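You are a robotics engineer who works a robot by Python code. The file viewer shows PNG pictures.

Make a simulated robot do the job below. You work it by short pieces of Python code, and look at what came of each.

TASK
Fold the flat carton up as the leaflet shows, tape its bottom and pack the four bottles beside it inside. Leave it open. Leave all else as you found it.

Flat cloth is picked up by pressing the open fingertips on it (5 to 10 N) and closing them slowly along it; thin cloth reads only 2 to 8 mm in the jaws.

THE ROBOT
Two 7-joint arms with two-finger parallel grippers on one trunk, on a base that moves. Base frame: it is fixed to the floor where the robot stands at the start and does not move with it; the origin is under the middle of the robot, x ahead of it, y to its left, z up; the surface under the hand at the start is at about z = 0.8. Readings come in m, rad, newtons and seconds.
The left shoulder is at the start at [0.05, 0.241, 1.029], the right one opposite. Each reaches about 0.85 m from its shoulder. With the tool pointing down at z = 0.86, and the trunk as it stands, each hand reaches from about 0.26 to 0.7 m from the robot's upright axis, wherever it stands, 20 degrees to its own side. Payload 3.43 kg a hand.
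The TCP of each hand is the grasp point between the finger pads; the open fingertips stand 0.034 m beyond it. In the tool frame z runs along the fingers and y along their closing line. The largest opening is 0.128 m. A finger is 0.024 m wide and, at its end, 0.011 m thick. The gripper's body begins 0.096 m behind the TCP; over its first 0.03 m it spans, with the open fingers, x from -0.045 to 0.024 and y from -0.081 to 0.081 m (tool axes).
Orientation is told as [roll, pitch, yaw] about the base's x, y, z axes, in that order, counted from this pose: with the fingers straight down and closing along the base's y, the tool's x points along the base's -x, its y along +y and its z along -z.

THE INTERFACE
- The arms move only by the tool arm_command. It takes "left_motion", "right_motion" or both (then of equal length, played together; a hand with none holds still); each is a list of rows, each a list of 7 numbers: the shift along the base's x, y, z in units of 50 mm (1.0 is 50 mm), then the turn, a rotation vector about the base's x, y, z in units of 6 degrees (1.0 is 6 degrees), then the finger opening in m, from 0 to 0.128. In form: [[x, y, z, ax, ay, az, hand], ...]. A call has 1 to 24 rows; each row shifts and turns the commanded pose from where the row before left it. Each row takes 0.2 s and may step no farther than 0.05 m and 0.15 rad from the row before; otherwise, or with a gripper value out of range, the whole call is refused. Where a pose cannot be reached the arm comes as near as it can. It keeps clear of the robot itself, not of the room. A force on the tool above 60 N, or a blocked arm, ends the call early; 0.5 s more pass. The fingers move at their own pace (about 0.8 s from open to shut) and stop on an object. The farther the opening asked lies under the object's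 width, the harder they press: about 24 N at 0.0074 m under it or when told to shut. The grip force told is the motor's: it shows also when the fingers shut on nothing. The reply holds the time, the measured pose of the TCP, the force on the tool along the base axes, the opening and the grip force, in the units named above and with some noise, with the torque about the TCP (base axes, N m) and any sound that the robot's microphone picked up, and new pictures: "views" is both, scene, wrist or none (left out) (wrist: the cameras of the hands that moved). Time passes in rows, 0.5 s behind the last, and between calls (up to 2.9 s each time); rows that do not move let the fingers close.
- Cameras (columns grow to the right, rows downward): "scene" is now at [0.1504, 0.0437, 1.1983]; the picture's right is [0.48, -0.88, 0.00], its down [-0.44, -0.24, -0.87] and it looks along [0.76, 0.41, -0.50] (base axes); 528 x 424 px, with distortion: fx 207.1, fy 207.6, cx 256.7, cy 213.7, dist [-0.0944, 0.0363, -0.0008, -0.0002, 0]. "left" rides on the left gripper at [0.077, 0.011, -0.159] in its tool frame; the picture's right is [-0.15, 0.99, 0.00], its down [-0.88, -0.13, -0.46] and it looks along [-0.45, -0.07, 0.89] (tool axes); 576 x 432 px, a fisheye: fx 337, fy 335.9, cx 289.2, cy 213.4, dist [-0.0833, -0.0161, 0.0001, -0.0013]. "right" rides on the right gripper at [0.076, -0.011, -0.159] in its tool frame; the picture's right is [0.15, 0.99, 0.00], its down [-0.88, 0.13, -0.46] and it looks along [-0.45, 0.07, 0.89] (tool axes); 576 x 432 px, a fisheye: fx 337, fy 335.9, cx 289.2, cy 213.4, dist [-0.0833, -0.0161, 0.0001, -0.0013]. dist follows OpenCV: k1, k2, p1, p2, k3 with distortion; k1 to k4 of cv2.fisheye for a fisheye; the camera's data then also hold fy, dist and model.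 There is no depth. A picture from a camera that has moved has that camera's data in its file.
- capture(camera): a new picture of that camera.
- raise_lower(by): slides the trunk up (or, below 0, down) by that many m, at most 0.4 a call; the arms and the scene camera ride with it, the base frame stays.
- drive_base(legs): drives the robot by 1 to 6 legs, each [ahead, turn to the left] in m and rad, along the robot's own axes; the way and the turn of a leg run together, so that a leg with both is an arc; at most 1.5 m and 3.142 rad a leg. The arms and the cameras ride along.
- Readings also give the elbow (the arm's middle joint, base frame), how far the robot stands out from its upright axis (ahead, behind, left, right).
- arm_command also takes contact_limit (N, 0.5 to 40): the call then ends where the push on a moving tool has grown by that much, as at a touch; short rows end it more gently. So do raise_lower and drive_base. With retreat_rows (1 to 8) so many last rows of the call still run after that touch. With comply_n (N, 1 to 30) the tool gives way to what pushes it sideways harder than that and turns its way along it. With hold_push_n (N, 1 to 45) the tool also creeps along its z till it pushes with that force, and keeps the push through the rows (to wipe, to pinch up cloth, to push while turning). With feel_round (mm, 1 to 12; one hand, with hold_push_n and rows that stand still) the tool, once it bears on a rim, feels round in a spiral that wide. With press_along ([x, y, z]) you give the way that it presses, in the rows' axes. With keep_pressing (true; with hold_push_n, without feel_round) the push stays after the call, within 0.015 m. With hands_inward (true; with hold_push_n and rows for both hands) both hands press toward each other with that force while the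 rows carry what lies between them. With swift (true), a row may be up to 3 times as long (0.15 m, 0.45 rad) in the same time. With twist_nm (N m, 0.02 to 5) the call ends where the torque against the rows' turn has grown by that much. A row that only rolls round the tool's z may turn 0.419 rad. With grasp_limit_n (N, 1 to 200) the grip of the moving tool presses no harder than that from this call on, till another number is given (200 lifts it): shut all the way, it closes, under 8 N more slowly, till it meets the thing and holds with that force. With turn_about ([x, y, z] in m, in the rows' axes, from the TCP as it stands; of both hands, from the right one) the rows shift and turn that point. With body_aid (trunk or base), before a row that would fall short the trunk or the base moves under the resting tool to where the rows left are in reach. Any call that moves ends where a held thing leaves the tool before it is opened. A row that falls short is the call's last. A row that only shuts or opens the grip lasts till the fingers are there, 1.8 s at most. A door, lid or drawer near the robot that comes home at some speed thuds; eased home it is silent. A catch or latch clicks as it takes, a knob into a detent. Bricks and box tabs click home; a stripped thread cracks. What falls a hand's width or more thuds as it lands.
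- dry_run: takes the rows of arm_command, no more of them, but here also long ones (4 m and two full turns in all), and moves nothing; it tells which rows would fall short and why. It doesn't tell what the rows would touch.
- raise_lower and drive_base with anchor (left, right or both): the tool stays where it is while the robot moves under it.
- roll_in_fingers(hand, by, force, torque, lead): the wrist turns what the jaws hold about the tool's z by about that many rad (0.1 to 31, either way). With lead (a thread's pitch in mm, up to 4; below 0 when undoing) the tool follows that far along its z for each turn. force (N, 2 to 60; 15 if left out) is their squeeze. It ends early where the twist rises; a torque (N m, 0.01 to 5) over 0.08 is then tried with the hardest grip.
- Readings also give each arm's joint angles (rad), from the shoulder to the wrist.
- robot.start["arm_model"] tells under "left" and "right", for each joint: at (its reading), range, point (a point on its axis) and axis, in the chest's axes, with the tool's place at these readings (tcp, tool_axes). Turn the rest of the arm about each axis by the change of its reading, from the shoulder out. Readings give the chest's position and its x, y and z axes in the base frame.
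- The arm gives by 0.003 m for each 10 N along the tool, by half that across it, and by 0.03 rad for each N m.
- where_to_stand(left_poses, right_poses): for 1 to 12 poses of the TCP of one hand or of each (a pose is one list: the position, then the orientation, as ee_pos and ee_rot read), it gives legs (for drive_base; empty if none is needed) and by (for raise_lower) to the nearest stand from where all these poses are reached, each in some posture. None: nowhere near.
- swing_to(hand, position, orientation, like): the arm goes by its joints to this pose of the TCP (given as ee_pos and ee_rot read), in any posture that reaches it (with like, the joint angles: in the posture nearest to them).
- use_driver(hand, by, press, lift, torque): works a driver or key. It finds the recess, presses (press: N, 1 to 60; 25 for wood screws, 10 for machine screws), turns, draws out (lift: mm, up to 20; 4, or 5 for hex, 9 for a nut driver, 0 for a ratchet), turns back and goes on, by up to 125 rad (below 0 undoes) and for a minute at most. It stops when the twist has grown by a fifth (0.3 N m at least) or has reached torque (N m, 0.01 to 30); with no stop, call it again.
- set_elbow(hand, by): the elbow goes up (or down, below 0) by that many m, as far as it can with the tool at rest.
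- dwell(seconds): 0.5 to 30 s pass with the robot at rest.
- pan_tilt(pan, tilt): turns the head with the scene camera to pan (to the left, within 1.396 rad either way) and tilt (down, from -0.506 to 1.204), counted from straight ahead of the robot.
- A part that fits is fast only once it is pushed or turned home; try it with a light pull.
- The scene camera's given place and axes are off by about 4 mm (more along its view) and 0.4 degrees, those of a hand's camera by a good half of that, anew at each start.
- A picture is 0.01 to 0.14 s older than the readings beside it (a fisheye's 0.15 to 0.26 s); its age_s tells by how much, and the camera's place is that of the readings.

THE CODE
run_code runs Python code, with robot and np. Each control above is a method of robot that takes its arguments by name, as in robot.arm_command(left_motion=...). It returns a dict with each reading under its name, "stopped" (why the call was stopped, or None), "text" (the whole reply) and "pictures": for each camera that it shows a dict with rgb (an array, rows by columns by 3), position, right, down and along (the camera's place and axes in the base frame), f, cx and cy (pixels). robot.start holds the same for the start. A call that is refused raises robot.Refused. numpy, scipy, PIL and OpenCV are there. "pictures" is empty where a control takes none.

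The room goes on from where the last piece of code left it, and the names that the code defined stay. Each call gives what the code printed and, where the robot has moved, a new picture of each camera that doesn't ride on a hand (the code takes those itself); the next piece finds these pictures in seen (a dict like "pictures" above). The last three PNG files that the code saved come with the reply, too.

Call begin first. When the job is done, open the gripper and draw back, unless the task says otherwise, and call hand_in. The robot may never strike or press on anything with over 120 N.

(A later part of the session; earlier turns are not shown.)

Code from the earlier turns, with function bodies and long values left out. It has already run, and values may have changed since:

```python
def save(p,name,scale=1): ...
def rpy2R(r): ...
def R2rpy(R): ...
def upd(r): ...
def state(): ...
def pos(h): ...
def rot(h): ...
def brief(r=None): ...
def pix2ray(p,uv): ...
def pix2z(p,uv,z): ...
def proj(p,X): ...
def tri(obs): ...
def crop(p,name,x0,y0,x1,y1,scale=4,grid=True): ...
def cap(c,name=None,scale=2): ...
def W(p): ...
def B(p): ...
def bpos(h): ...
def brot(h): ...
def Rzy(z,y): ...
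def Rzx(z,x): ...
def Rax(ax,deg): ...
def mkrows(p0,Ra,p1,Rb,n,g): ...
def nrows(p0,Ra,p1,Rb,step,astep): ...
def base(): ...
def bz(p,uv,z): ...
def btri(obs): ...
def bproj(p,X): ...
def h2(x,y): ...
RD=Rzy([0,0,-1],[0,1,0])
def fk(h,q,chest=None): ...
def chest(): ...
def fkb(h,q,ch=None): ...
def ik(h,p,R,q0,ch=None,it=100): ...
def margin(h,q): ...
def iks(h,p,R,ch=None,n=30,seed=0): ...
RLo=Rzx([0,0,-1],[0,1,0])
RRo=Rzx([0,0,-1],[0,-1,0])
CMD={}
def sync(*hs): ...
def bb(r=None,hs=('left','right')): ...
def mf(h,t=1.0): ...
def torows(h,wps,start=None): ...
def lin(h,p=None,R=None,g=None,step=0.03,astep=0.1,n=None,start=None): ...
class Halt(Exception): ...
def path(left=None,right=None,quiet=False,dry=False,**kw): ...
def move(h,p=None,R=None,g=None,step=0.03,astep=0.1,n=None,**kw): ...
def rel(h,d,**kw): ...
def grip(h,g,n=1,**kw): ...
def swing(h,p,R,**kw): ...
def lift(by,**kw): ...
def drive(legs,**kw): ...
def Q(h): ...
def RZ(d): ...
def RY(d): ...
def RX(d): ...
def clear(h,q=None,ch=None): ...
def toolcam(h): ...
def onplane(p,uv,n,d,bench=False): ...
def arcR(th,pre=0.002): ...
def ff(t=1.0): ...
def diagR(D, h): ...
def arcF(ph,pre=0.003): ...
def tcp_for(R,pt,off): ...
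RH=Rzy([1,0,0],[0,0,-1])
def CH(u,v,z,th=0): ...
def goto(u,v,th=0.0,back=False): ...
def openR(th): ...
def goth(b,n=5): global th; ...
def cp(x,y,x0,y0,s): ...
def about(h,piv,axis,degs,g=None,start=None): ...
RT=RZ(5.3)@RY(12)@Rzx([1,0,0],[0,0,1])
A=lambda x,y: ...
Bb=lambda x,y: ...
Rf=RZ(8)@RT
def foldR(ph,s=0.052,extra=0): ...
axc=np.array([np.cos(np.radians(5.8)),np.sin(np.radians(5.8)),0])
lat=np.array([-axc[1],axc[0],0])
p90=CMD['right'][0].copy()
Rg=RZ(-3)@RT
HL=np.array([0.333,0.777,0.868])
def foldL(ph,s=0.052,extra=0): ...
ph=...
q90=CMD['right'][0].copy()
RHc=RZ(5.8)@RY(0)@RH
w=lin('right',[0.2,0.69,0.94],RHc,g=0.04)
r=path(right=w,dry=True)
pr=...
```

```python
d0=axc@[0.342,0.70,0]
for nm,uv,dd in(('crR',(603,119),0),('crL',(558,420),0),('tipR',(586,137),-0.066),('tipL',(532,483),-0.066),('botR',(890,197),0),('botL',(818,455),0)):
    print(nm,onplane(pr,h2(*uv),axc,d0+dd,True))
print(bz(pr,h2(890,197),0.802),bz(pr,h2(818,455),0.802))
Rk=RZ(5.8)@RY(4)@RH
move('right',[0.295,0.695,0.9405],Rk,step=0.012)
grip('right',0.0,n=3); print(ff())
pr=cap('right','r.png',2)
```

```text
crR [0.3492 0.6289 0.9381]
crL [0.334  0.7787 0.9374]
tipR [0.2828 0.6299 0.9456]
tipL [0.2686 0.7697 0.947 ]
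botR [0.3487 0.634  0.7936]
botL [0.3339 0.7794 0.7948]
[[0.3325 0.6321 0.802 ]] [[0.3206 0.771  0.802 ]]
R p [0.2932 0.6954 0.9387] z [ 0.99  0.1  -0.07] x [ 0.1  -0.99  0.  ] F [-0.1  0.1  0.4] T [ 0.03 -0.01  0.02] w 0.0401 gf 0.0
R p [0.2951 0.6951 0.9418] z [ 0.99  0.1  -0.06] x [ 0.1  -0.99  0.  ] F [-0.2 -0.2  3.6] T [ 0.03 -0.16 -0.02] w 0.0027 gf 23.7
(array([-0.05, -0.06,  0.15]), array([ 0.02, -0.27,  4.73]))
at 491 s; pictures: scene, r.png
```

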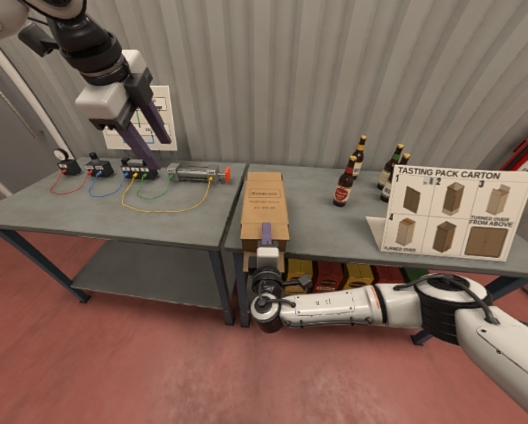

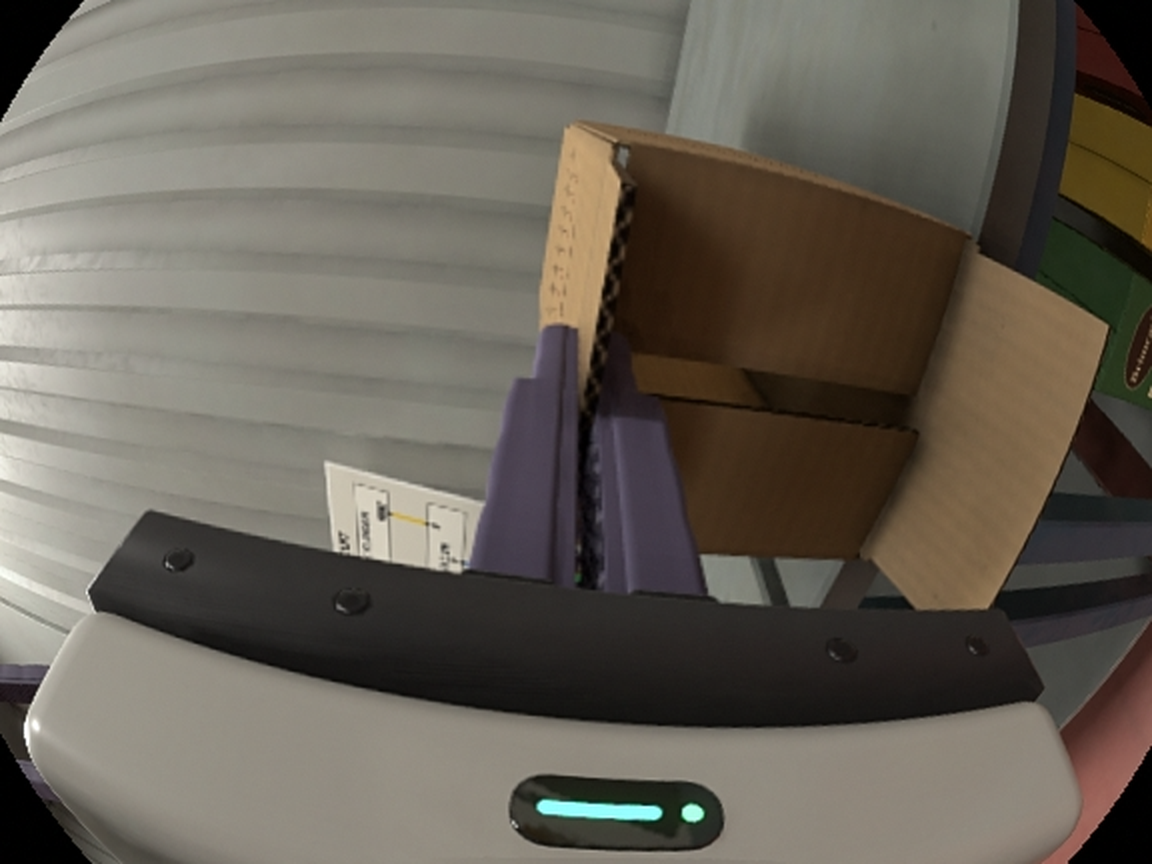

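```python
w=[]
for al in np.linspace(4,90,30):
    t=np.radians(al); s=(al-4)/86
    z=0.8+0.35*np.sin(t)+0.14*np.cos(t)+0.06*min(1,s*4)-0.022*(1-min(1,s*4))
    w.append((np.array([0.295-0.07*s,0.695-0.07*s,z]),RZ(5.8*(1-s))@RY(al)@RH,0.0))
print(w[0][0],w[-1][0])
r=path(right=w,dry=True)
if 'every row' in r['text']:
    path(right=w[:10]); print(ff()); ps=cap('scene','s1.png',1.5)
    path(right=w[10:]); print(ff(),Q('right')); pr=cap('right','r.png',1.5)
```

```text
[0.295  0.695  0.9421] [0.225 0.625 1.21 ]
every row is in reach
R p [0.2731 0.6736 1.1588] z [ 0.86  0.06 -0.51] x [ 0.07 -1.   -0.  ] F [-0.2  0.3 -1.3] T [-0.01  0.11  0.03] w 0.0027 gf 24.0
(array([ 0.12, -0.21, -0.11]), array([-0.04,  0.04, -0.93]))
R p [0.2241 0.6272 1.2118] z [-0.  0. -1.] x [-0. -1. -0.] F [ 0.3  0.1 -1.8] T [ 0.01 -0.02  0.  ] w 0.0027 gf 24.1
(array([-0.17, -0.03,  0.02]), array([-0.  ,  0.06, -1.36])) [ 1.983  0.166 -1.438  1.094  1.862 -1.925 -0.534]
at 500 s; pictures: scene, s1.png, r.png
```

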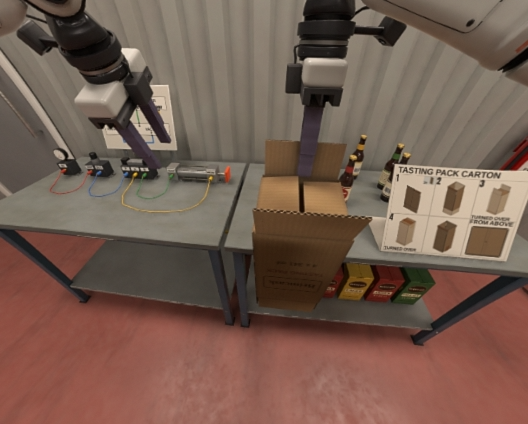

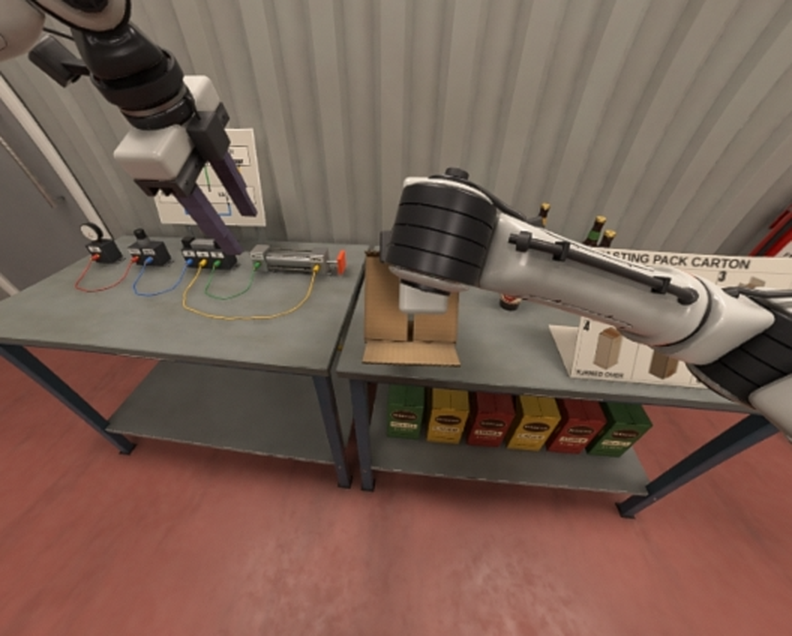

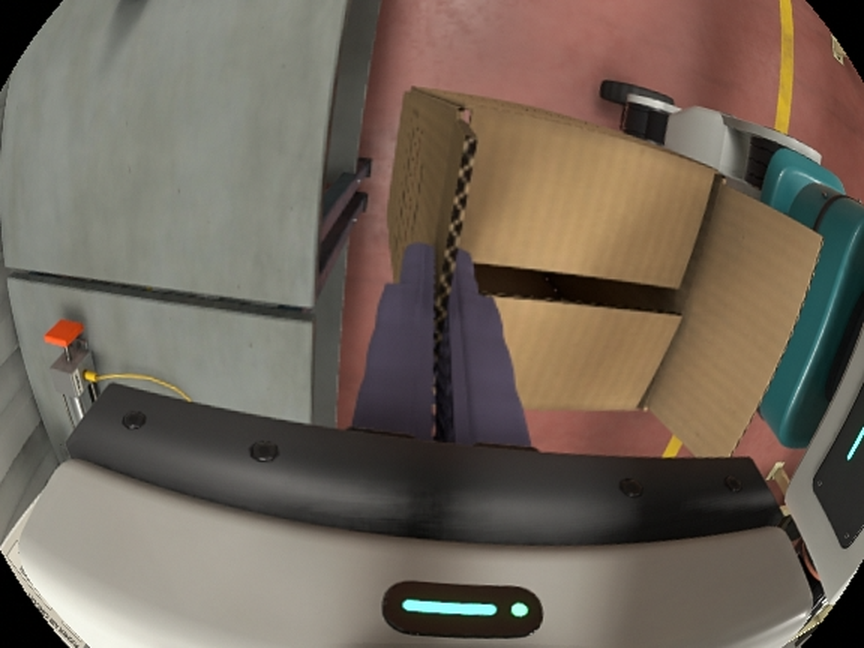

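```python
Rs=RZ(-20)@RD
w=lin('right',[0.235,0.57,1.2],RZ(-60)@RRo); w+=lin('right',[0.235,0.57,1.2],Rs,start=w[-1][:2])
path(right=w); print(Q('right'))
drive([[0.24,0]]); bb()
r=upd(robot.pan_tilt(pan=0.0,tilt=0.75)); ps=r['pictures']['scene']; save(ps,'s.png',2)
pr=cap('right','r.png',2)
```

```text
R p [0.2336 0.5699 1.1999] z [-0.  0. -1.] x [-0.94  0.34  0.  ] F [-0.1  0.8 -1.6] T [-0.04  0.03  0.02] w 0.0027 gf 23.6
[ 2.149  0.314 -1.782  1.208  2.093 -1.745  1.257]
base [-0.0331  0.6663  0.0283] None
L p [0.4976 0.9374 1.2099] z [ 0.43  0.02 -0.9 ] x [-0.01  1.    0.02] F [-0.2  0.2 -0.3] T [ 0.01 -0.03  0.02] w 0.06 gf 0.0
R p [0.4729 0.5779 1.1982] z [-0. -0. -1.] x [-0.94  0.35  0.  ] F [-0.8  0.5 -1.6] T [-0.04 -0.   -0.03] w 0.0027 gf 24.3
at 508 s; pictures: scene, s.png, r.png
```

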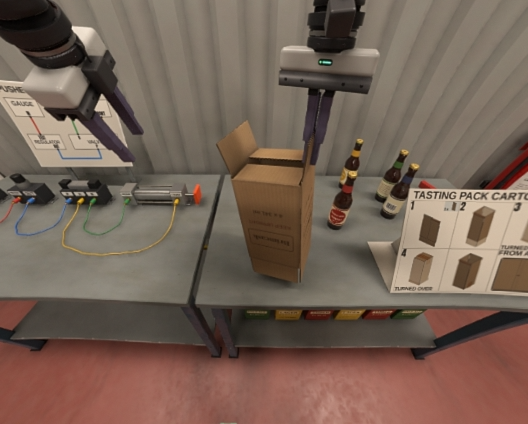

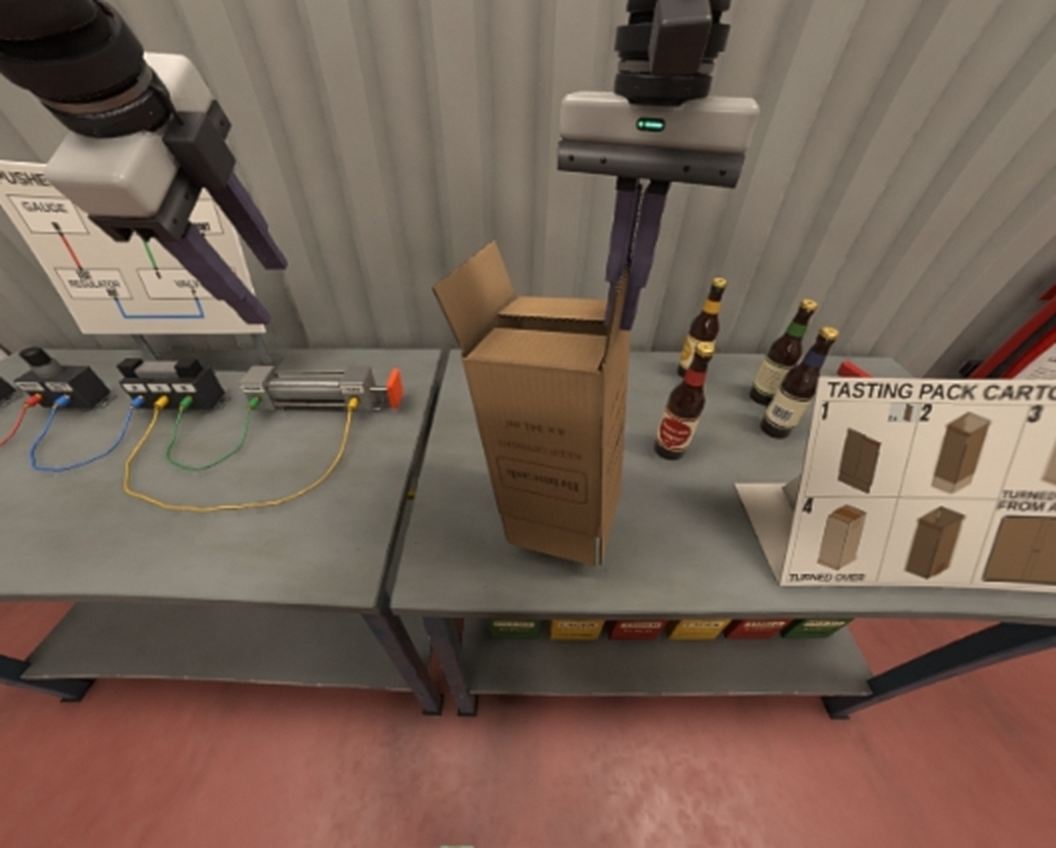

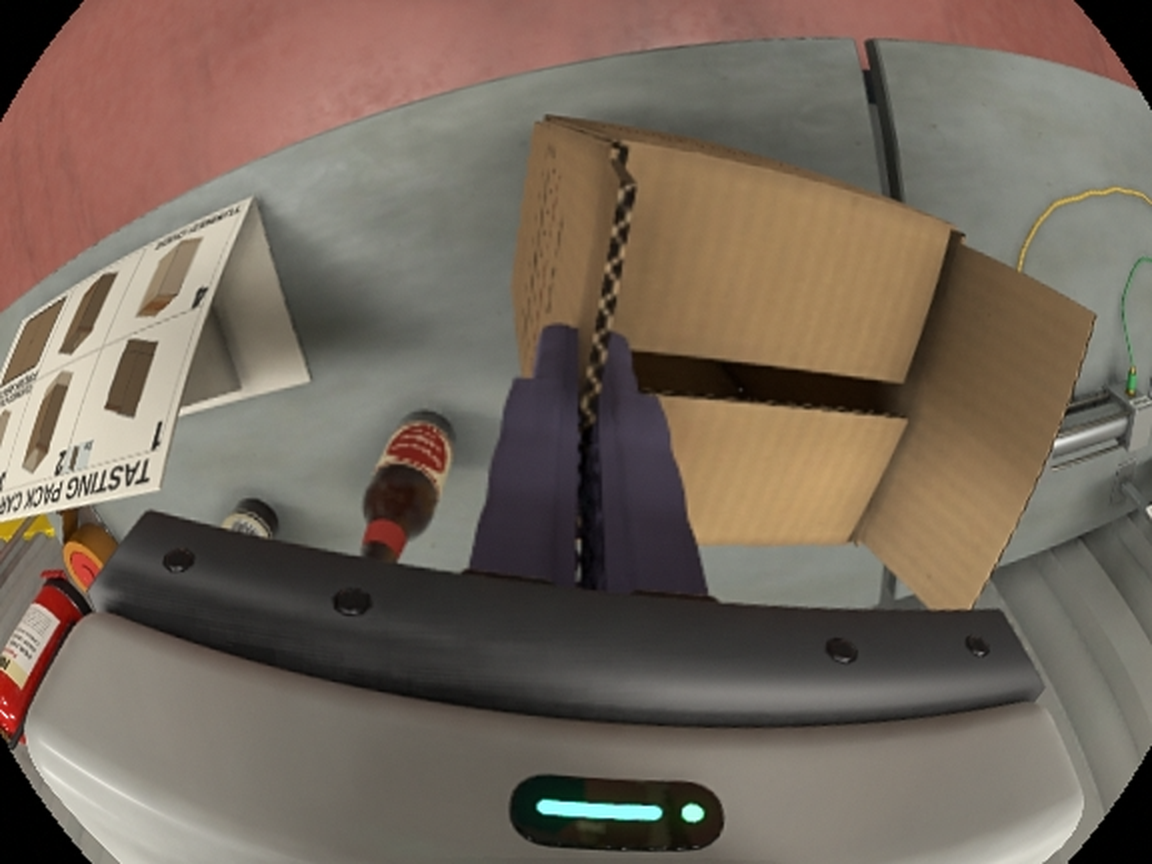

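```python
tv=np.array([np.cos(np.radians(160.0)),np.sin(np.radians(160.0)),0]); nv=np.cross([0,0,1],tv); print(nv)
d=tv@bpos('right')+0.072
pts={k:onplane(ps,h2(*uv),tv,d,True) for k,uv in dict(TL=(463,359),TR=(604,370),BL=(506,541),BR=(601,567)).items()}
for k,p in pts.items(): print(k,p,round(p@nv,4))
for a,b in(('TL','BL'),('TR','BR')):
    e=pts[b]-pts[a]; print(np.degrees(np.arctan2(e@nv,-e[2])),np.linalg.norm(e))
e=pts['TR']-pts['TL']; print(np.degrees(np.arctan2(e[2],e@nv)))
print(btri([(ps,h2(601,567)),(pr,h2(545,117))]),btri([(ps,h2(604,370)),(pr,h2(612,141))]),btri([(ps,h2(463,359)),(pr,h2(962,233))]))
```

```text
[-0.342  -0.9397  0.    ]
TL [0.451  0.7284 1.141 ] -0.8388
TR [0.4054 0.6032 1.163 ] -0.7055
BL [0.4372 0.6906 0.845 ] -0.7985
BR [0.3908 0.5631 0.8612] -0.6628
7.741785938879634 0.2987509994894548
8.053247834783685 0.30474594205056527
9.35862096261658
(array([0.3914, 0.5663, 0.8617]), [0.0031, 0.0031]) (array([0.406 , 0.6022, 1.1623]), [0.0009, 0.0009]) (array([0.4546, 0.7297, 1.1392]), [0.0008, 0.0008])
at 508 s; pictures: none, as the robot has not moved
```

```python
pv=CMD['right'][0]+[0,0,-0.036]
path(right=about('right',pv,tv,np.linspace(0,-9.5,6)[1:]))
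rel('right',[0.015,0,-0.035],step=0.01)
r=rel('right',[0,0,-0.03],step=0.002,contact_limit=2.5); print(ff())
ps=cap('scene','s.png',2)
```

```text
R p [0.4697 0.5705 1.2005] z [ 0.06  0.16 -0.99] x [-0.94  0.35  0.  ] F [-0.9  0.1 -1.1] T [-0.05  0.06  0.  ] w 0.0027 gf 23.8
R p [0.4855 0.5725 1.1649] z [ 0.06  0.16 -0.99] x [-0.94  0.35  0.  ] F [-0.   0.1 -0.6] T [-0.05  0.05 -0.01] w 0.0027 gf 23.9
R p [0.4864 0.5725 1.1574] z [ 0.06  0.16 -0.99] x [-0.94  0.35  0.  ] F [-0.9  0.3  0.1] T [-0.04  0.06 -0.02] w 0.0027 gf 24.1
STOPPED stopped in row 6 (right hand): the force on the tool changed by as much as was asked; the commanded pose now lies on the row's line, as far along as the tool got
(array([-0.08, -0.07,  0.21]), array([0.1 , 0.08, 0.03]))
at 513 s; pictures: scene, s.png
```

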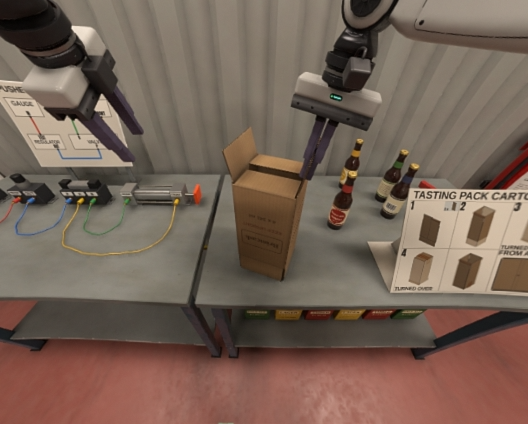

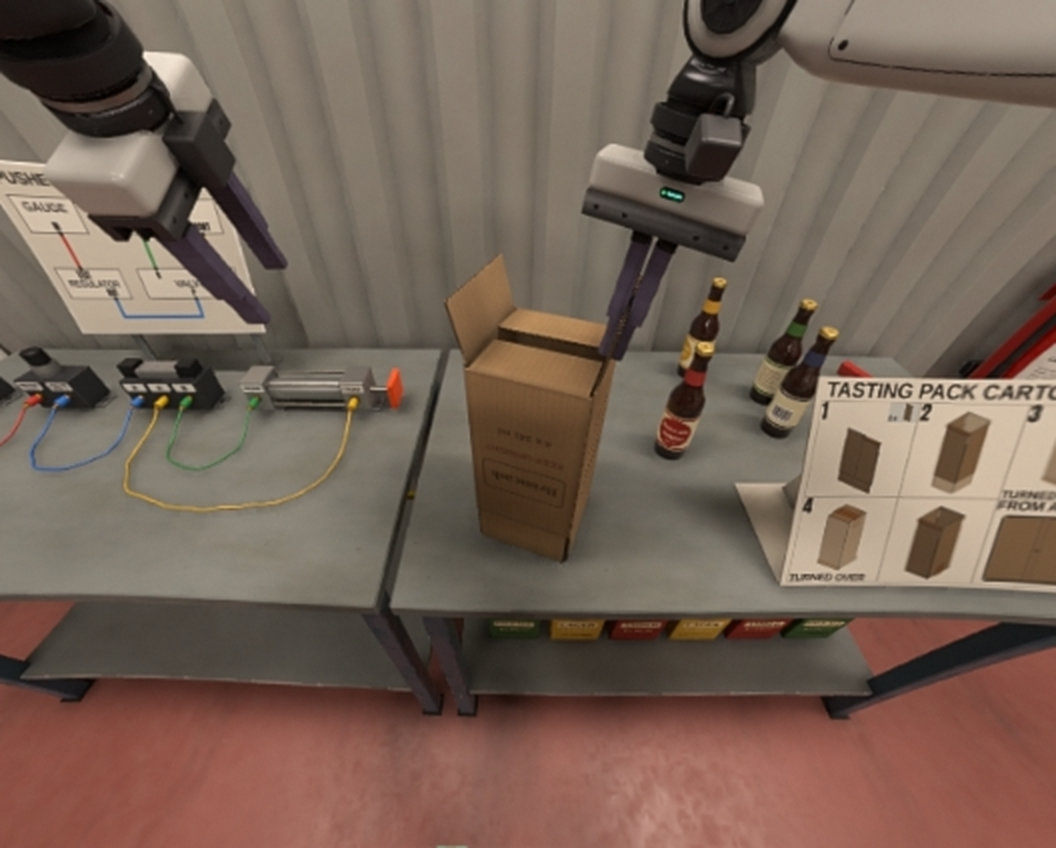

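```python
sync('right')
grip('right',0.012,n=2,quiet=True); grip('right',0.03,n=2,quiet=True)
rel('right',-CMD['right'][1][:,2]*0.09,step=0.015)
pr=cap('right','r.png',2); ps=cap('scene'); crop(ps,'s.png',200,110,340,300,5)
```

```text
R p [0.4789 0.5572 1.2458] z [ 0.06  0.16 -0.99] x [-0.94  0.35  0.  ] F [ 0.3 -0.5  0.6] T [ 0.   -0.03  0.  ] w 0.0299 gf 0.0
at 517 s; pictures: scene, r.png, s.png
```

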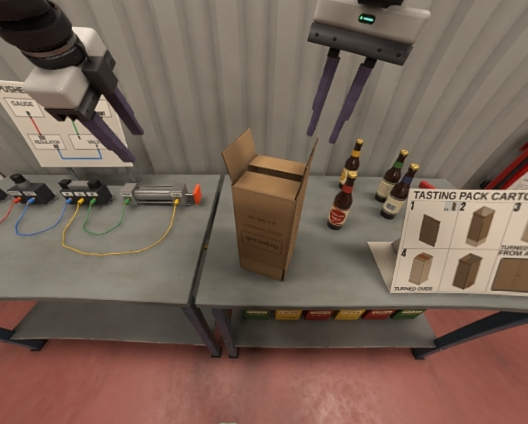

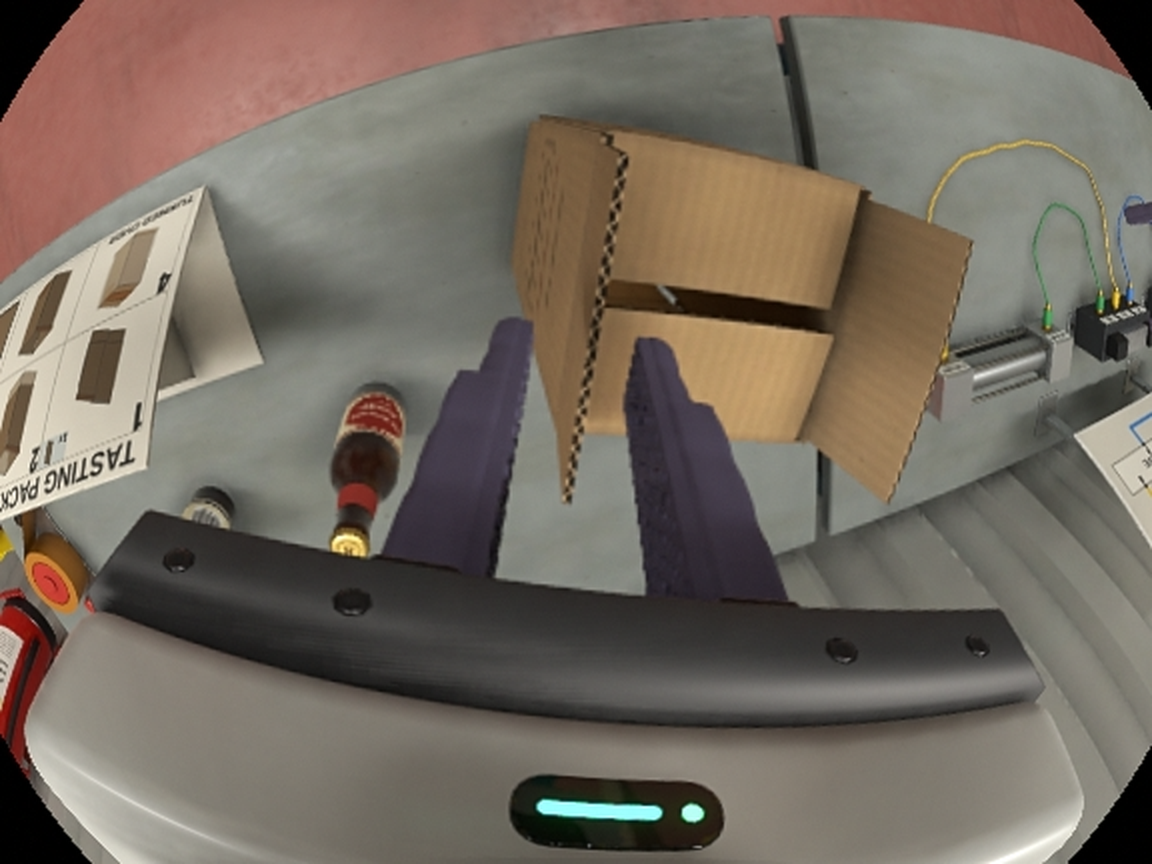

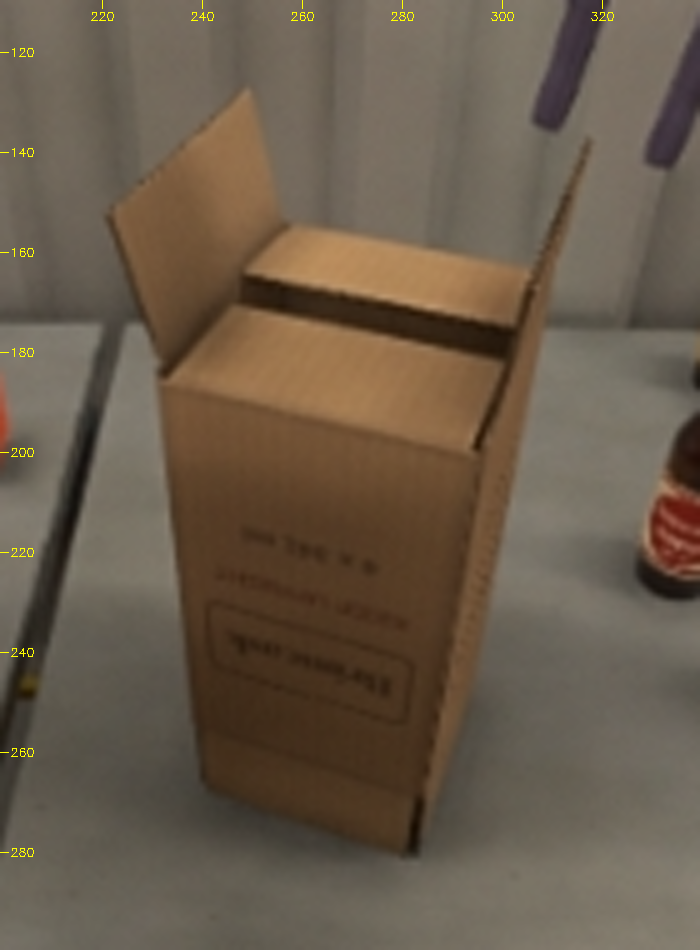

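```python
Sx=lambda x,y:(ps,cp(x,y,200,110,5)); Rx=lambda x,y:(pr,h2(x,y))
K={}
K['nL']=btri([Sx(161,376),Rx(868,190)]); K['nR']=btri([Sx(478,453),Rx(603,131)]); K['fL']=btri([Sx(287,224),Rx(800,441)])
K['tipLn']=btri([Sx(109,216),Rx(972,242)]); K['tipLf']=btri([Sx(249,89),Rx(889,502)])
K['tipRn']=btri([Sx(530,289),Rx(623,156)]); K['tipRf']=btri([Sx(589,138),Rx(567,501)])
K['minN']=btri([Sx(238,305),Rx(831,307)]); K['minF']=btri([Sx(246,273),Rx(833,336)])
K['footR']=btri([Sx(418,854),Rx(540,116)])
for k,(p,e) in K.items(): print(k,p,e,'t',round(p@tv,4),'n',round(p@nv,4))
```

```text
nL [0.4663 0.7313 1.118 ] [0.0001, 0.0001] t -0.188 n -0.8467
nR [0.4202 0.6049 1.117 ] [0.0022, 0.0022] t -0.188 n -0.7122
fL [0.6027 0.6827 1.1158] [0.0011, 0.0011] t -0.3328 n -0.8477
tipLn [0.4786 0.7477 1.1826] [0.0004, 0.0004] t -0.1941 n -0.8663
tipLf [0.6048 0.7012 1.184 ] [0.0004, 0.0004] t -0.3285 n -0.8658
tipRn [0.4237 0.5962 1.1852] [0.0015, 0.0015] t -0.1943 n -0.7052
tipRf [0.55   0.5511 1.1853] [0.0023, 0.0023] t -0.3283 n -0.706
minN [0.5264 0.704  1.1154] [0.0004, 0.0004] t -0.2539 n -0.8415
minF [0.5389 0.7003 1.1242] [0.0003, 0.0003] t -0.2669 n -0.8424
footR [0.4192 0.6055 0.8264] [0.0022, 0.0022] t -0.1868 n -0.7124
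at 517 s; pictures: none, as the robot has not moved
```

```python
cc=-0.2605*tv-0.7795*nv; ZT=1.117; print(cc)
def T(t,n,z): return cc+tv*t+nv*n+np.array([0,0,ZT+z])
move('left',[0.47,0.93,1.23],quiet=True)
drive([[0.08,0]])
Rs=RZ(-20)@RD
move('right',T(-0.023,0,0.034+0.09),Rs,g=0.0); grip('right',0.0,n=2,quiet=True)
move('right',T(-0.023,0,0.034+0.012),Rs,step=0.02,quiet=True)
for z in(0,-0.01,-0.019):
    move('right',T(-0.023,0,0.034+z),Rs,step=0.003,quiet=True); print(z,ff(0.6)[1])
move('right',T(-0.023,0,0.034+0.1),Rs,step=0.015)
ps=cap('scene'); crop(ps,'s.png',190,120,360,330,4)
up=np.array([0,0,1.])
def RF(side,tilt=30):  # side=+1: hand on the +n side
    t=np.radians(tilt); return Rzx(-side*nv*np.sin(t)-up*np.cos(t), side*nv*np.cos(t)-up*np.sin(t))
def foldM(side,ph,sc=0.047):
    t=np.radians(ph); d=np.array([np.sin(t),np.cos(t)]); m=np.array([-np.cos(t),np.sin(t)])
    C2=sc*d+(0.003+0.012*abs(np.array([.866,.5])@m))*m
    return tcp_for(RF(side),T(0,side*(0.0645-C2[0]),C2[1]),[0,0,0.034])
for h,side in(('left',-1),('right',1)):
    w=lin(h,foldM(side,-25)+[0,0,0.07],RF(side),g=0.06); w+=lin(h,foldM(side,-25),RF(side),start=w[-1][:2]); w+=[(foldM(side,t),RF(side),0.06) for t in np.linspace(-25,90,8)]
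    path(**{h:w},dry=True)
```

```text
[ 0.5114  0.6434 -0.    ]
base [0.0469 0.6675 0.0253] None
R p [0.5331 0.634  1.2381] z [ 0. -0. -1.] x [-0.94  0.34 -0.  ] F [0.8 0.4 0.7] T [ 0.01 -0.01 -0.01] w 0.0 gf 19.2
0 [-0.37  0.04  0.46]
-0.01 [0.35 0.   1.52]
-0.019 [0.62 0.   2.55]
R p [0.5308 0.6371 1.2498] z [ 0. -0. -1.] x [-0.94  0.34 -0.  ] F [-0.3  0.6 -0.4] T [-0.01  0.01  0.  ] w 0.0 gf 18.9
every row is in reach
every row is in reach
at 530 s; pictures: scene, s.png
```

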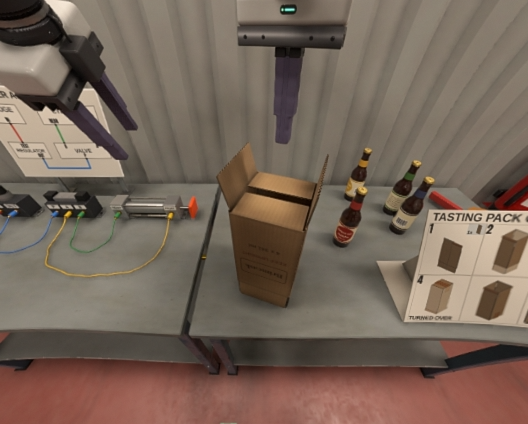

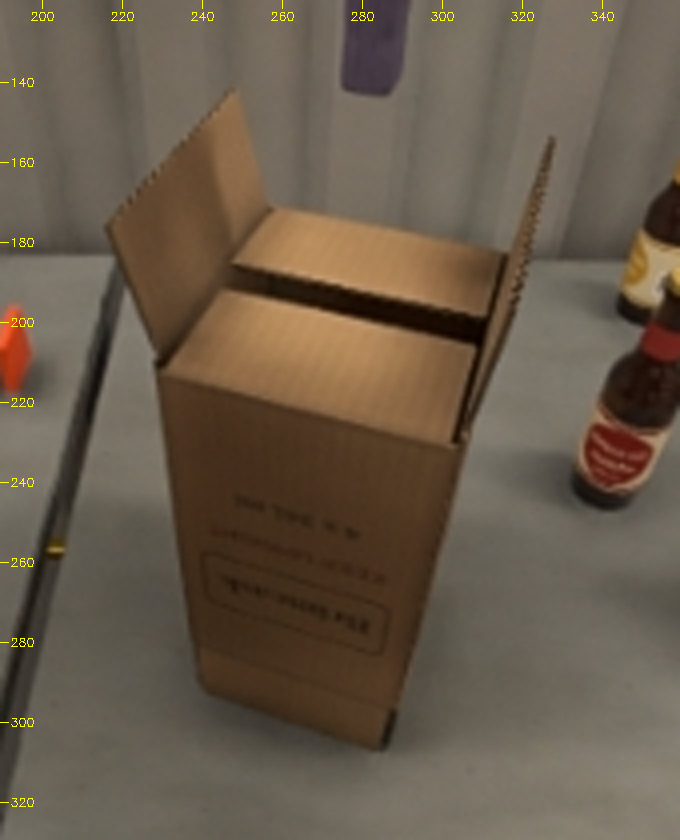

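```python
move('right',T(-0.023,0,0.034+0.005),Rs,step=0.02,quiet=True)
for z in(-0.019,-0.026):
    move('right',T(-0.023,0,0.034+z),Rs,step=0.003,quiet=True); print(z,ff(0.6)[1])
move('right',T(-0.023,0,0.034+0.1),Rs,step=0.015,quiet=True)
path(left=lin('left',foldM(-1,-28)+[0,0,0.07],RF(-1),g=0.06,n=16),right=lin('right',foldM(1,-20)+[0,0,0.07],RF(1),g=0.06,n=16))
path(left=lin('left',foldM(-1,-28),n=6),right=lin('right',foldM(1,-18),n=6))
print(Q('left'),Q('right'))
ps=cap('scene'); crop(ps,'s.png',170,100,380,330,4)
pl=cap('left','l.png',1.5);pr=cap('right','r.png',1.5)
```

```text
-0.019 [ 0.81 -0.06  2.72]
-0.026 [ 0.19 -0.62  3.34]
L p [0.5522 0.7506 1.2506] z [-0.17 -0.47 -0.87] x [ 0.3   0.81 -0.5 ] F [-0.7  0.2 -0.1] T [ 0.04 -0.    0.  ] w 0.06 gf 0.1
R p [0.4738 0.5398 1.2543] z [ 0.18  0.47 -0.86] x [-0.3  -0.81 -0.5 ] F [-0.2 -0.5  0. ] T [-0.02  0.    0.01] w 0.0606 gf 0.0
L p [0.5505 0.7519 1.1811] z [-0.17 -0.47 -0.87] x [ 0.3   0.81 -0.5 ] F [-0.8 -0.9 -0.6] T [ 0.01 -0.03  0.01] w 0.06 gf 0.0
R p [0.4738 0.5392 1.1857] z [ 0.18  0.47 -0.86] x [-0.3  -0.81 -0.5 ] F [ 0.4  0.1 -1.1] T [-0.01 -0.    0.01] w 0.0606 gf 0.0
[ 1.742  0.438 -1.274  1.166  2.061 -1.738 -1.054] [ 1.892  0.969 -1.358  1.955  1.995 -1.41  -0.11 ]
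at 543 s; pictures: scene, s.png, l.png, r.png
```

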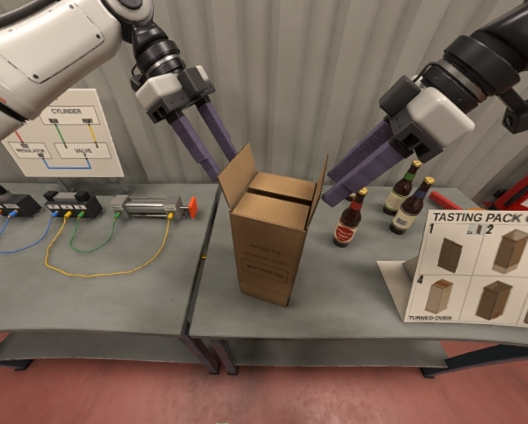

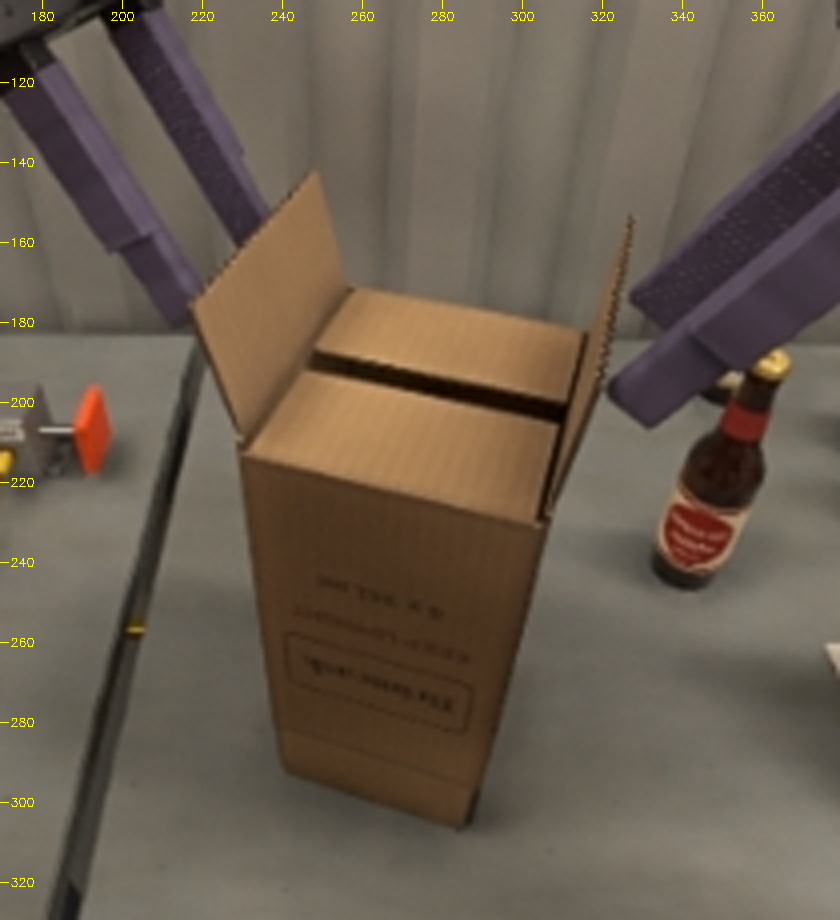

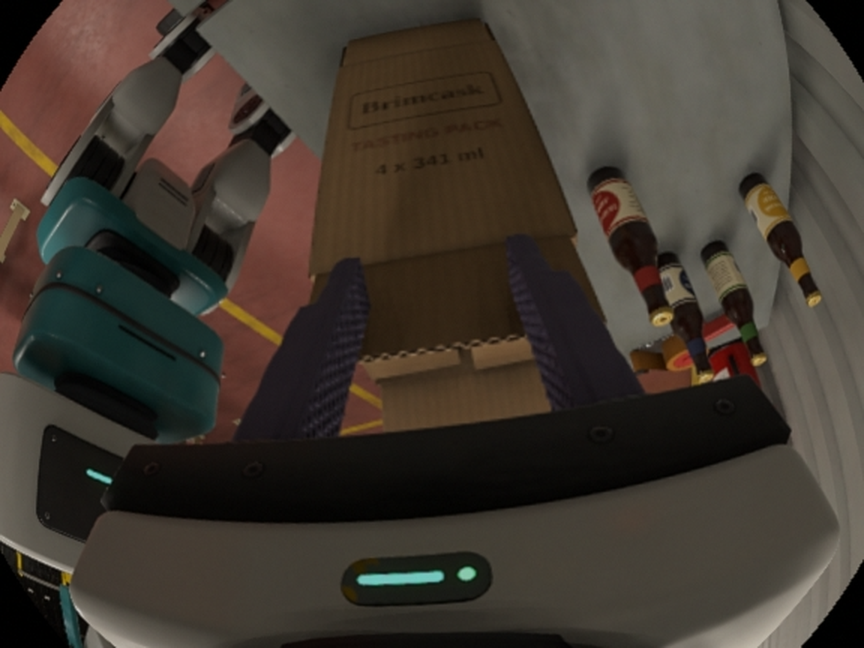

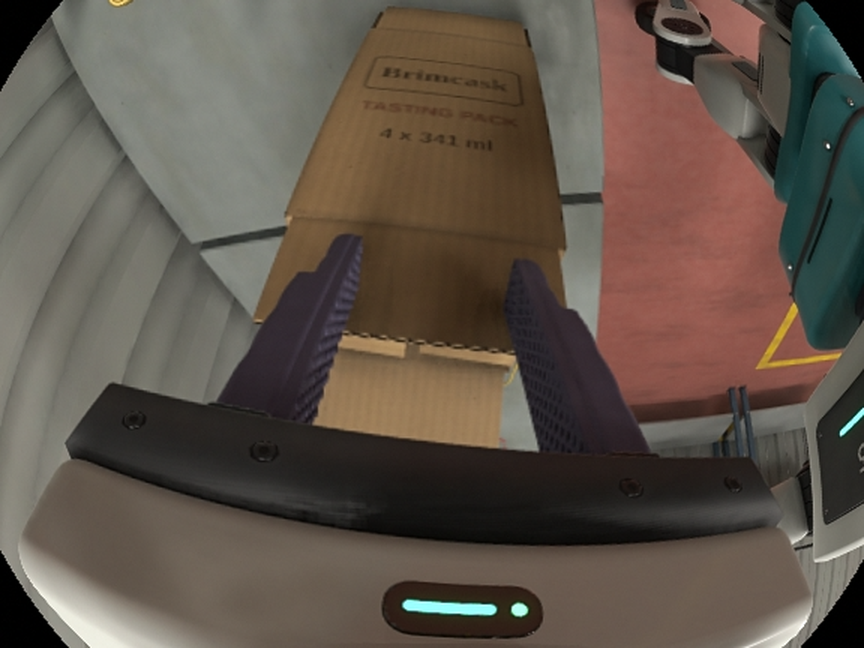

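```python
def scf(ph): return (0.058-0.002*(min(ph,60)+20)/80)-0.012*np.cos(np.radians(60-min(ph,60)))
def MM(side,ph): return (foldM(side,ph,scf(ph)),RF(side),0.06)
path(left=[MM(-1,-26)]*3,right=[MM(1,-16)]*3,quiet=True)
pl_,pr_=-26,-16
for bl,br in((0,8),(30,30),(60,60),(80,80)):
    path(left=[MM(-1,t) for t in np.linspace(pl_,bl,9)[1:]],right=[MM(1,t) for t in np.linspace(pr_,br,9)[1:]],quiet=True); pl_,pr_=bl,br
    f=ff(0.5); print(bl,br,f)
    if bl==30: ps=cap('scene'); crop(ps,'s1.png',170,100,380,330,4)
    if np.abs(f).max()>9: break
ps=cap('scene'); crop(ps,'s.png',170,100,380,330,4)
```

```text
0 8 (array([ 0.9 ,  2.13, -0.11]), array([-0.41, -2.12,  0.32]))
30 30 (array([ 0.96,  4.35, -0.12]), array([-1.21, -4.13,  0.66]))
60 60 (array([0.74, 1.34, 2.9 ]), array([-2.07, -1.4 ,  3.11]))
80 80 (array([1.18, 3.26, 3.42]), array([-1.38, -3.43,  4.67]))
at 554 s; pictures: scene, s1.png, s.png
```

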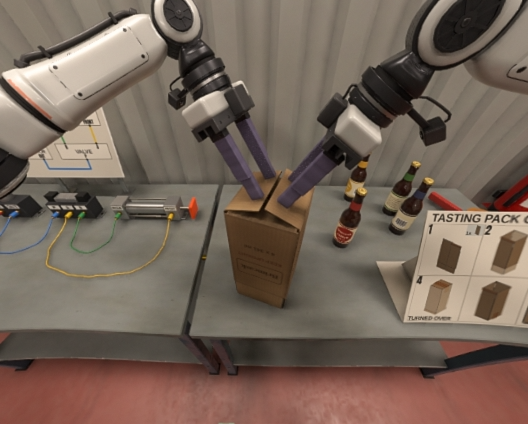

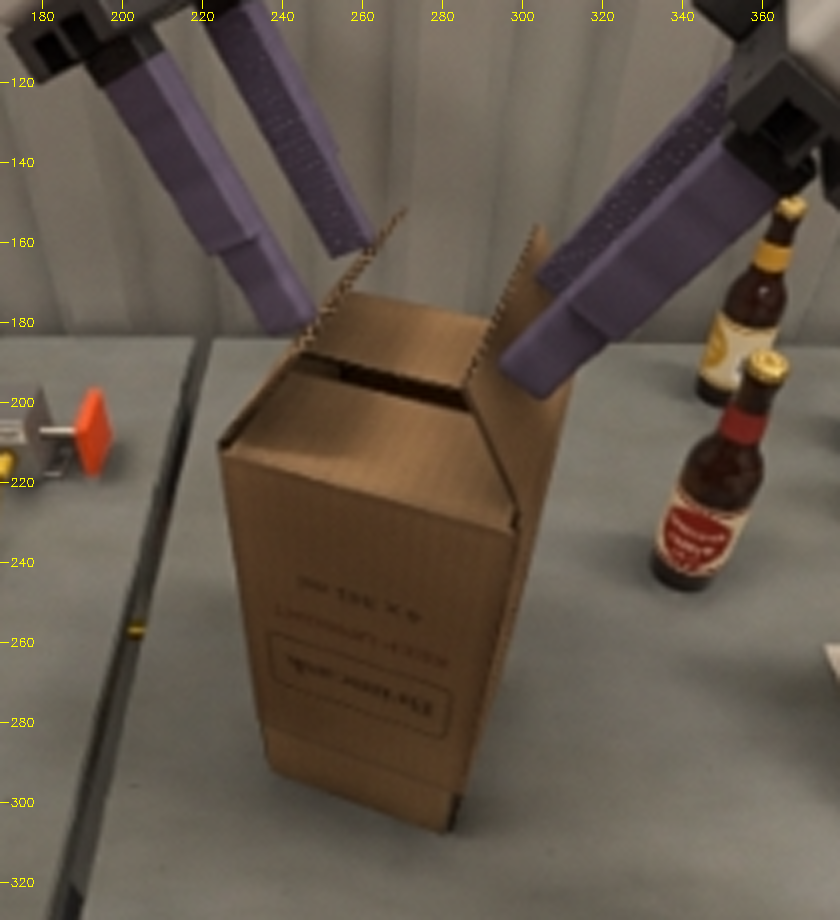

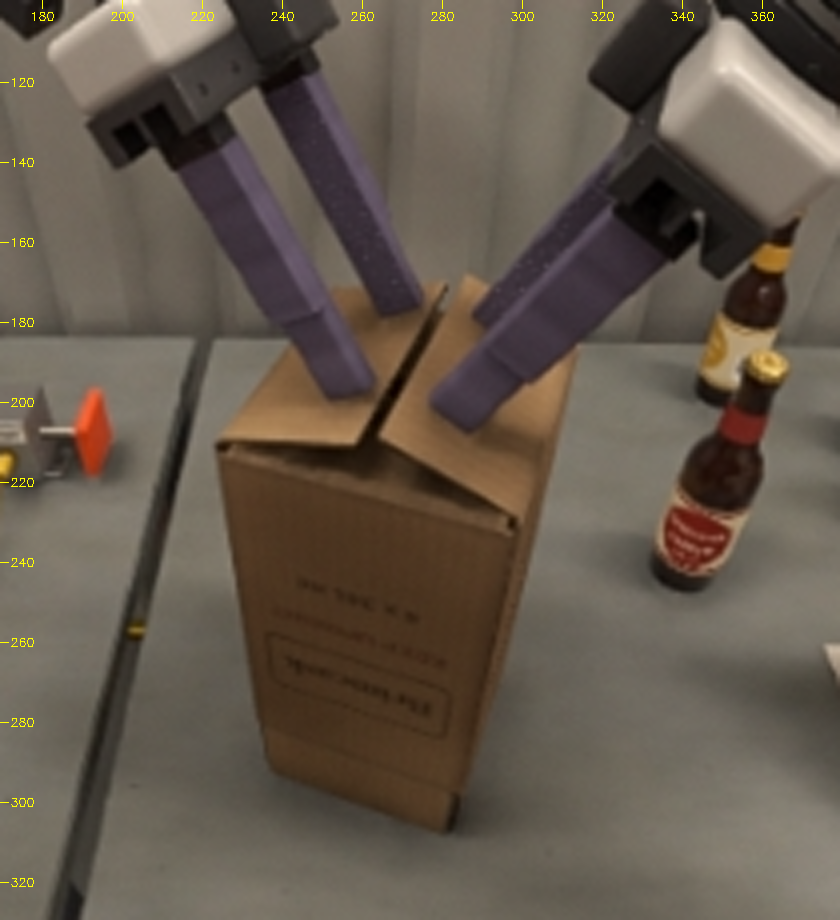

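```python
def MM2(side,ph,dn,dz=0): 
    p,R,g=MM(side,ph); return (p+nv*dn+[0,0,dz],R,g)
path(left=[MM2(-1,80+10*s,0.006*s) for s in np.linspace(0,1,7)[1:]],right=[MM2(1,80+10*s,0.006*s) for s in np.linspace(0,1,7)[1:]],quiet=True); print(ff(0.5))
for dz in(-0.002,-0.004,-0.006,-0.008):
    path(left=[MM2(-1,90,0.006,dz)]*2,right=[MM2(1,90,0.006,dz)]*2,quiet=True); f=ff(0.5); print(dz,f,bpos('left')[2],bpos('right')[2])
    if f[0][2]+f[1][2]>17: break
ps=cap('scene'); crop(ps,'s.png',170,100,380,330,4)
pl=cap('left','l.png',1.5)
```

```text
(array([0.69, 2.27, 2.75]), array([-1.62, -1.01,  4.95]))
-0.002 (array([-0.2 ,  1.63,  3.54]), array([-1.11, -0.24,  4.89])) 1.1551 1.1575
-0.004 (array([0.95, 0.39, 3.17]), array([-1.42,  0.78,  4.96])) 1.1536 1.1546
-0.006 (array([ 1.45, -1.04,  5.4 ]), array([-1.04,  1.34,  4.54])) 1.1515 1.1525
-0.008 (array([ 0.08, -0.18,  8.64]), array([0.31, 0.73, 7.09])) 1.1514 1.1521
at 560 s; pictures: scene, s.png, l.png
```

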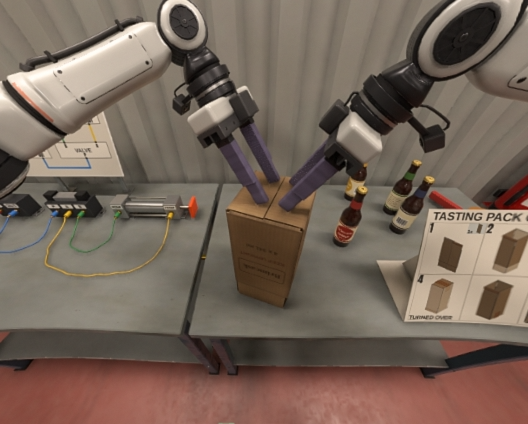

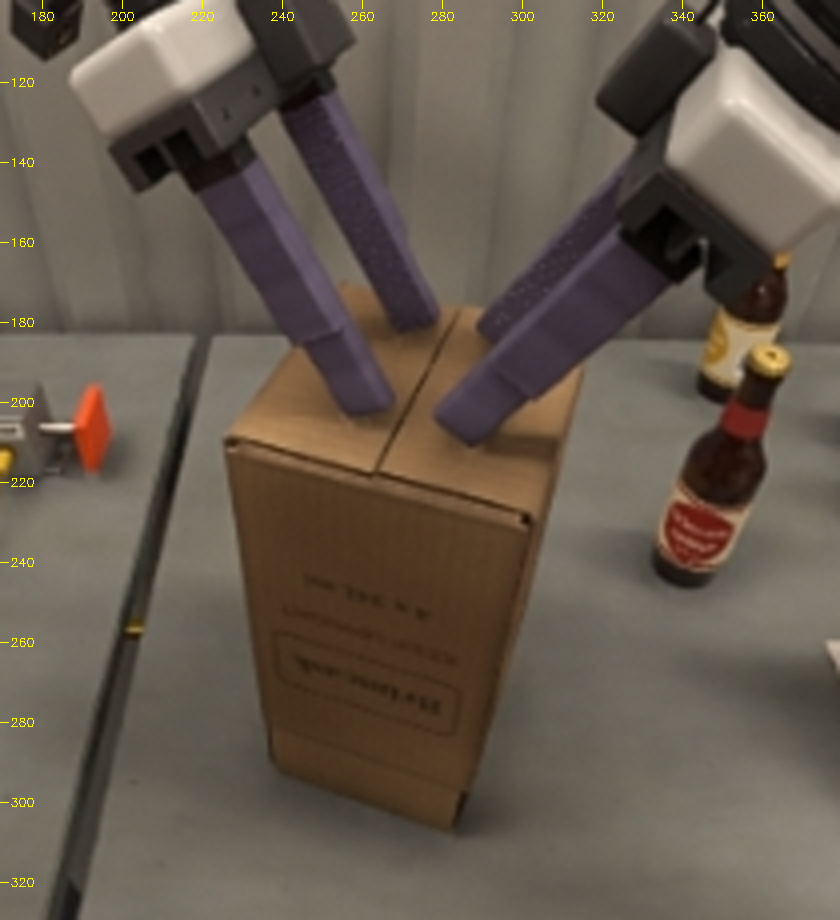

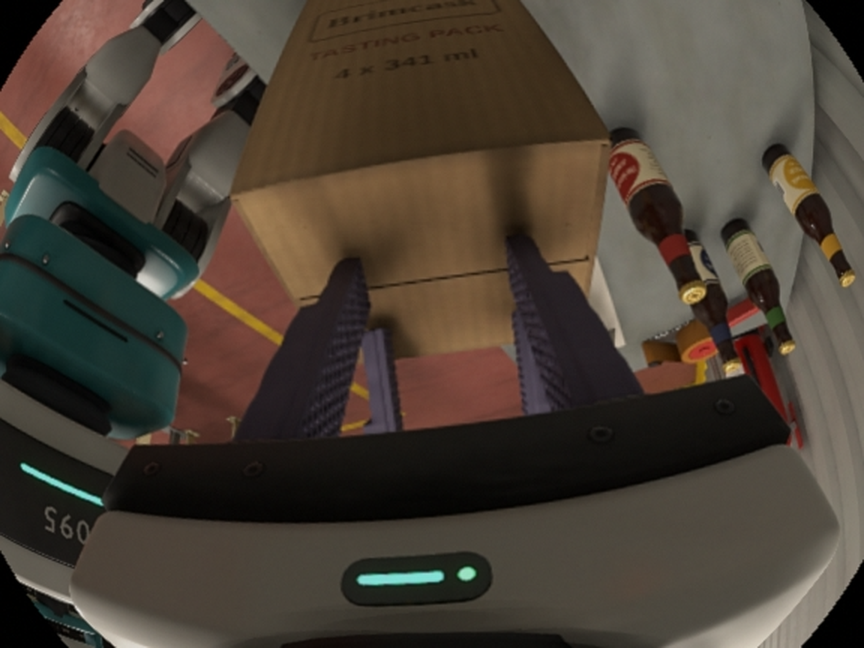

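```python
path(left=[MM2(-1,90,0.008,-0.008)]*2,right=[MM2(1,90,0.008,-0.008)]*2,quiet=True); print(ff(3))
seq=[(90,-0.004),(90,0),(85,0),(80,0),(75,0),(70,0),(65,0),(60,0),(55,0),(50,0)]
path(left=[MM2(-1,a,0.007,z) for a,z in seq],right=[MM2(1,a,0.007,z) for a,z in seq],quiet=True); print(ff(0.5))
path(left=lin('left',CMD['left'][0]-nv*0.06+[0,0,0.06],n=5),right=lin('right',CMD['right'][0]+nv*0.06+[0,0,0.06],n=5))
ps=cap('scene'); crop(ps,'s.png',170,100,380,330,4)
pl=cap('left','l.png',2); pr=cap('right','r.png',2)
```

```text
(array([ 1.22, -0.52,  8.54]), array([-0.03,  1.37,  7.31]))
(array([-0.16, -0.01, -0.32]), array([-0.11,  0.58, -0.15]))
L p [0.5481 0.7415 1.2385] z [-0.17 -0.47 -0.87] x [ 0.3   0.81 -0.5 ] F [-0.5  0.5  1.1] T [-0.02  0.    0.01] w 0.0599 gf 0.1
R p [0.4703 0.5323 1.2384] z [ 0.18  0.47 -0.86] x [-0.3  -0.81 -0.5 ] F [-0.6  0.1  0.6] T [-0.03  0.03 -0.03] w 0.0605 gf 0.2
at 568 s; pictures: scene, s.png, l.png, r.png
```

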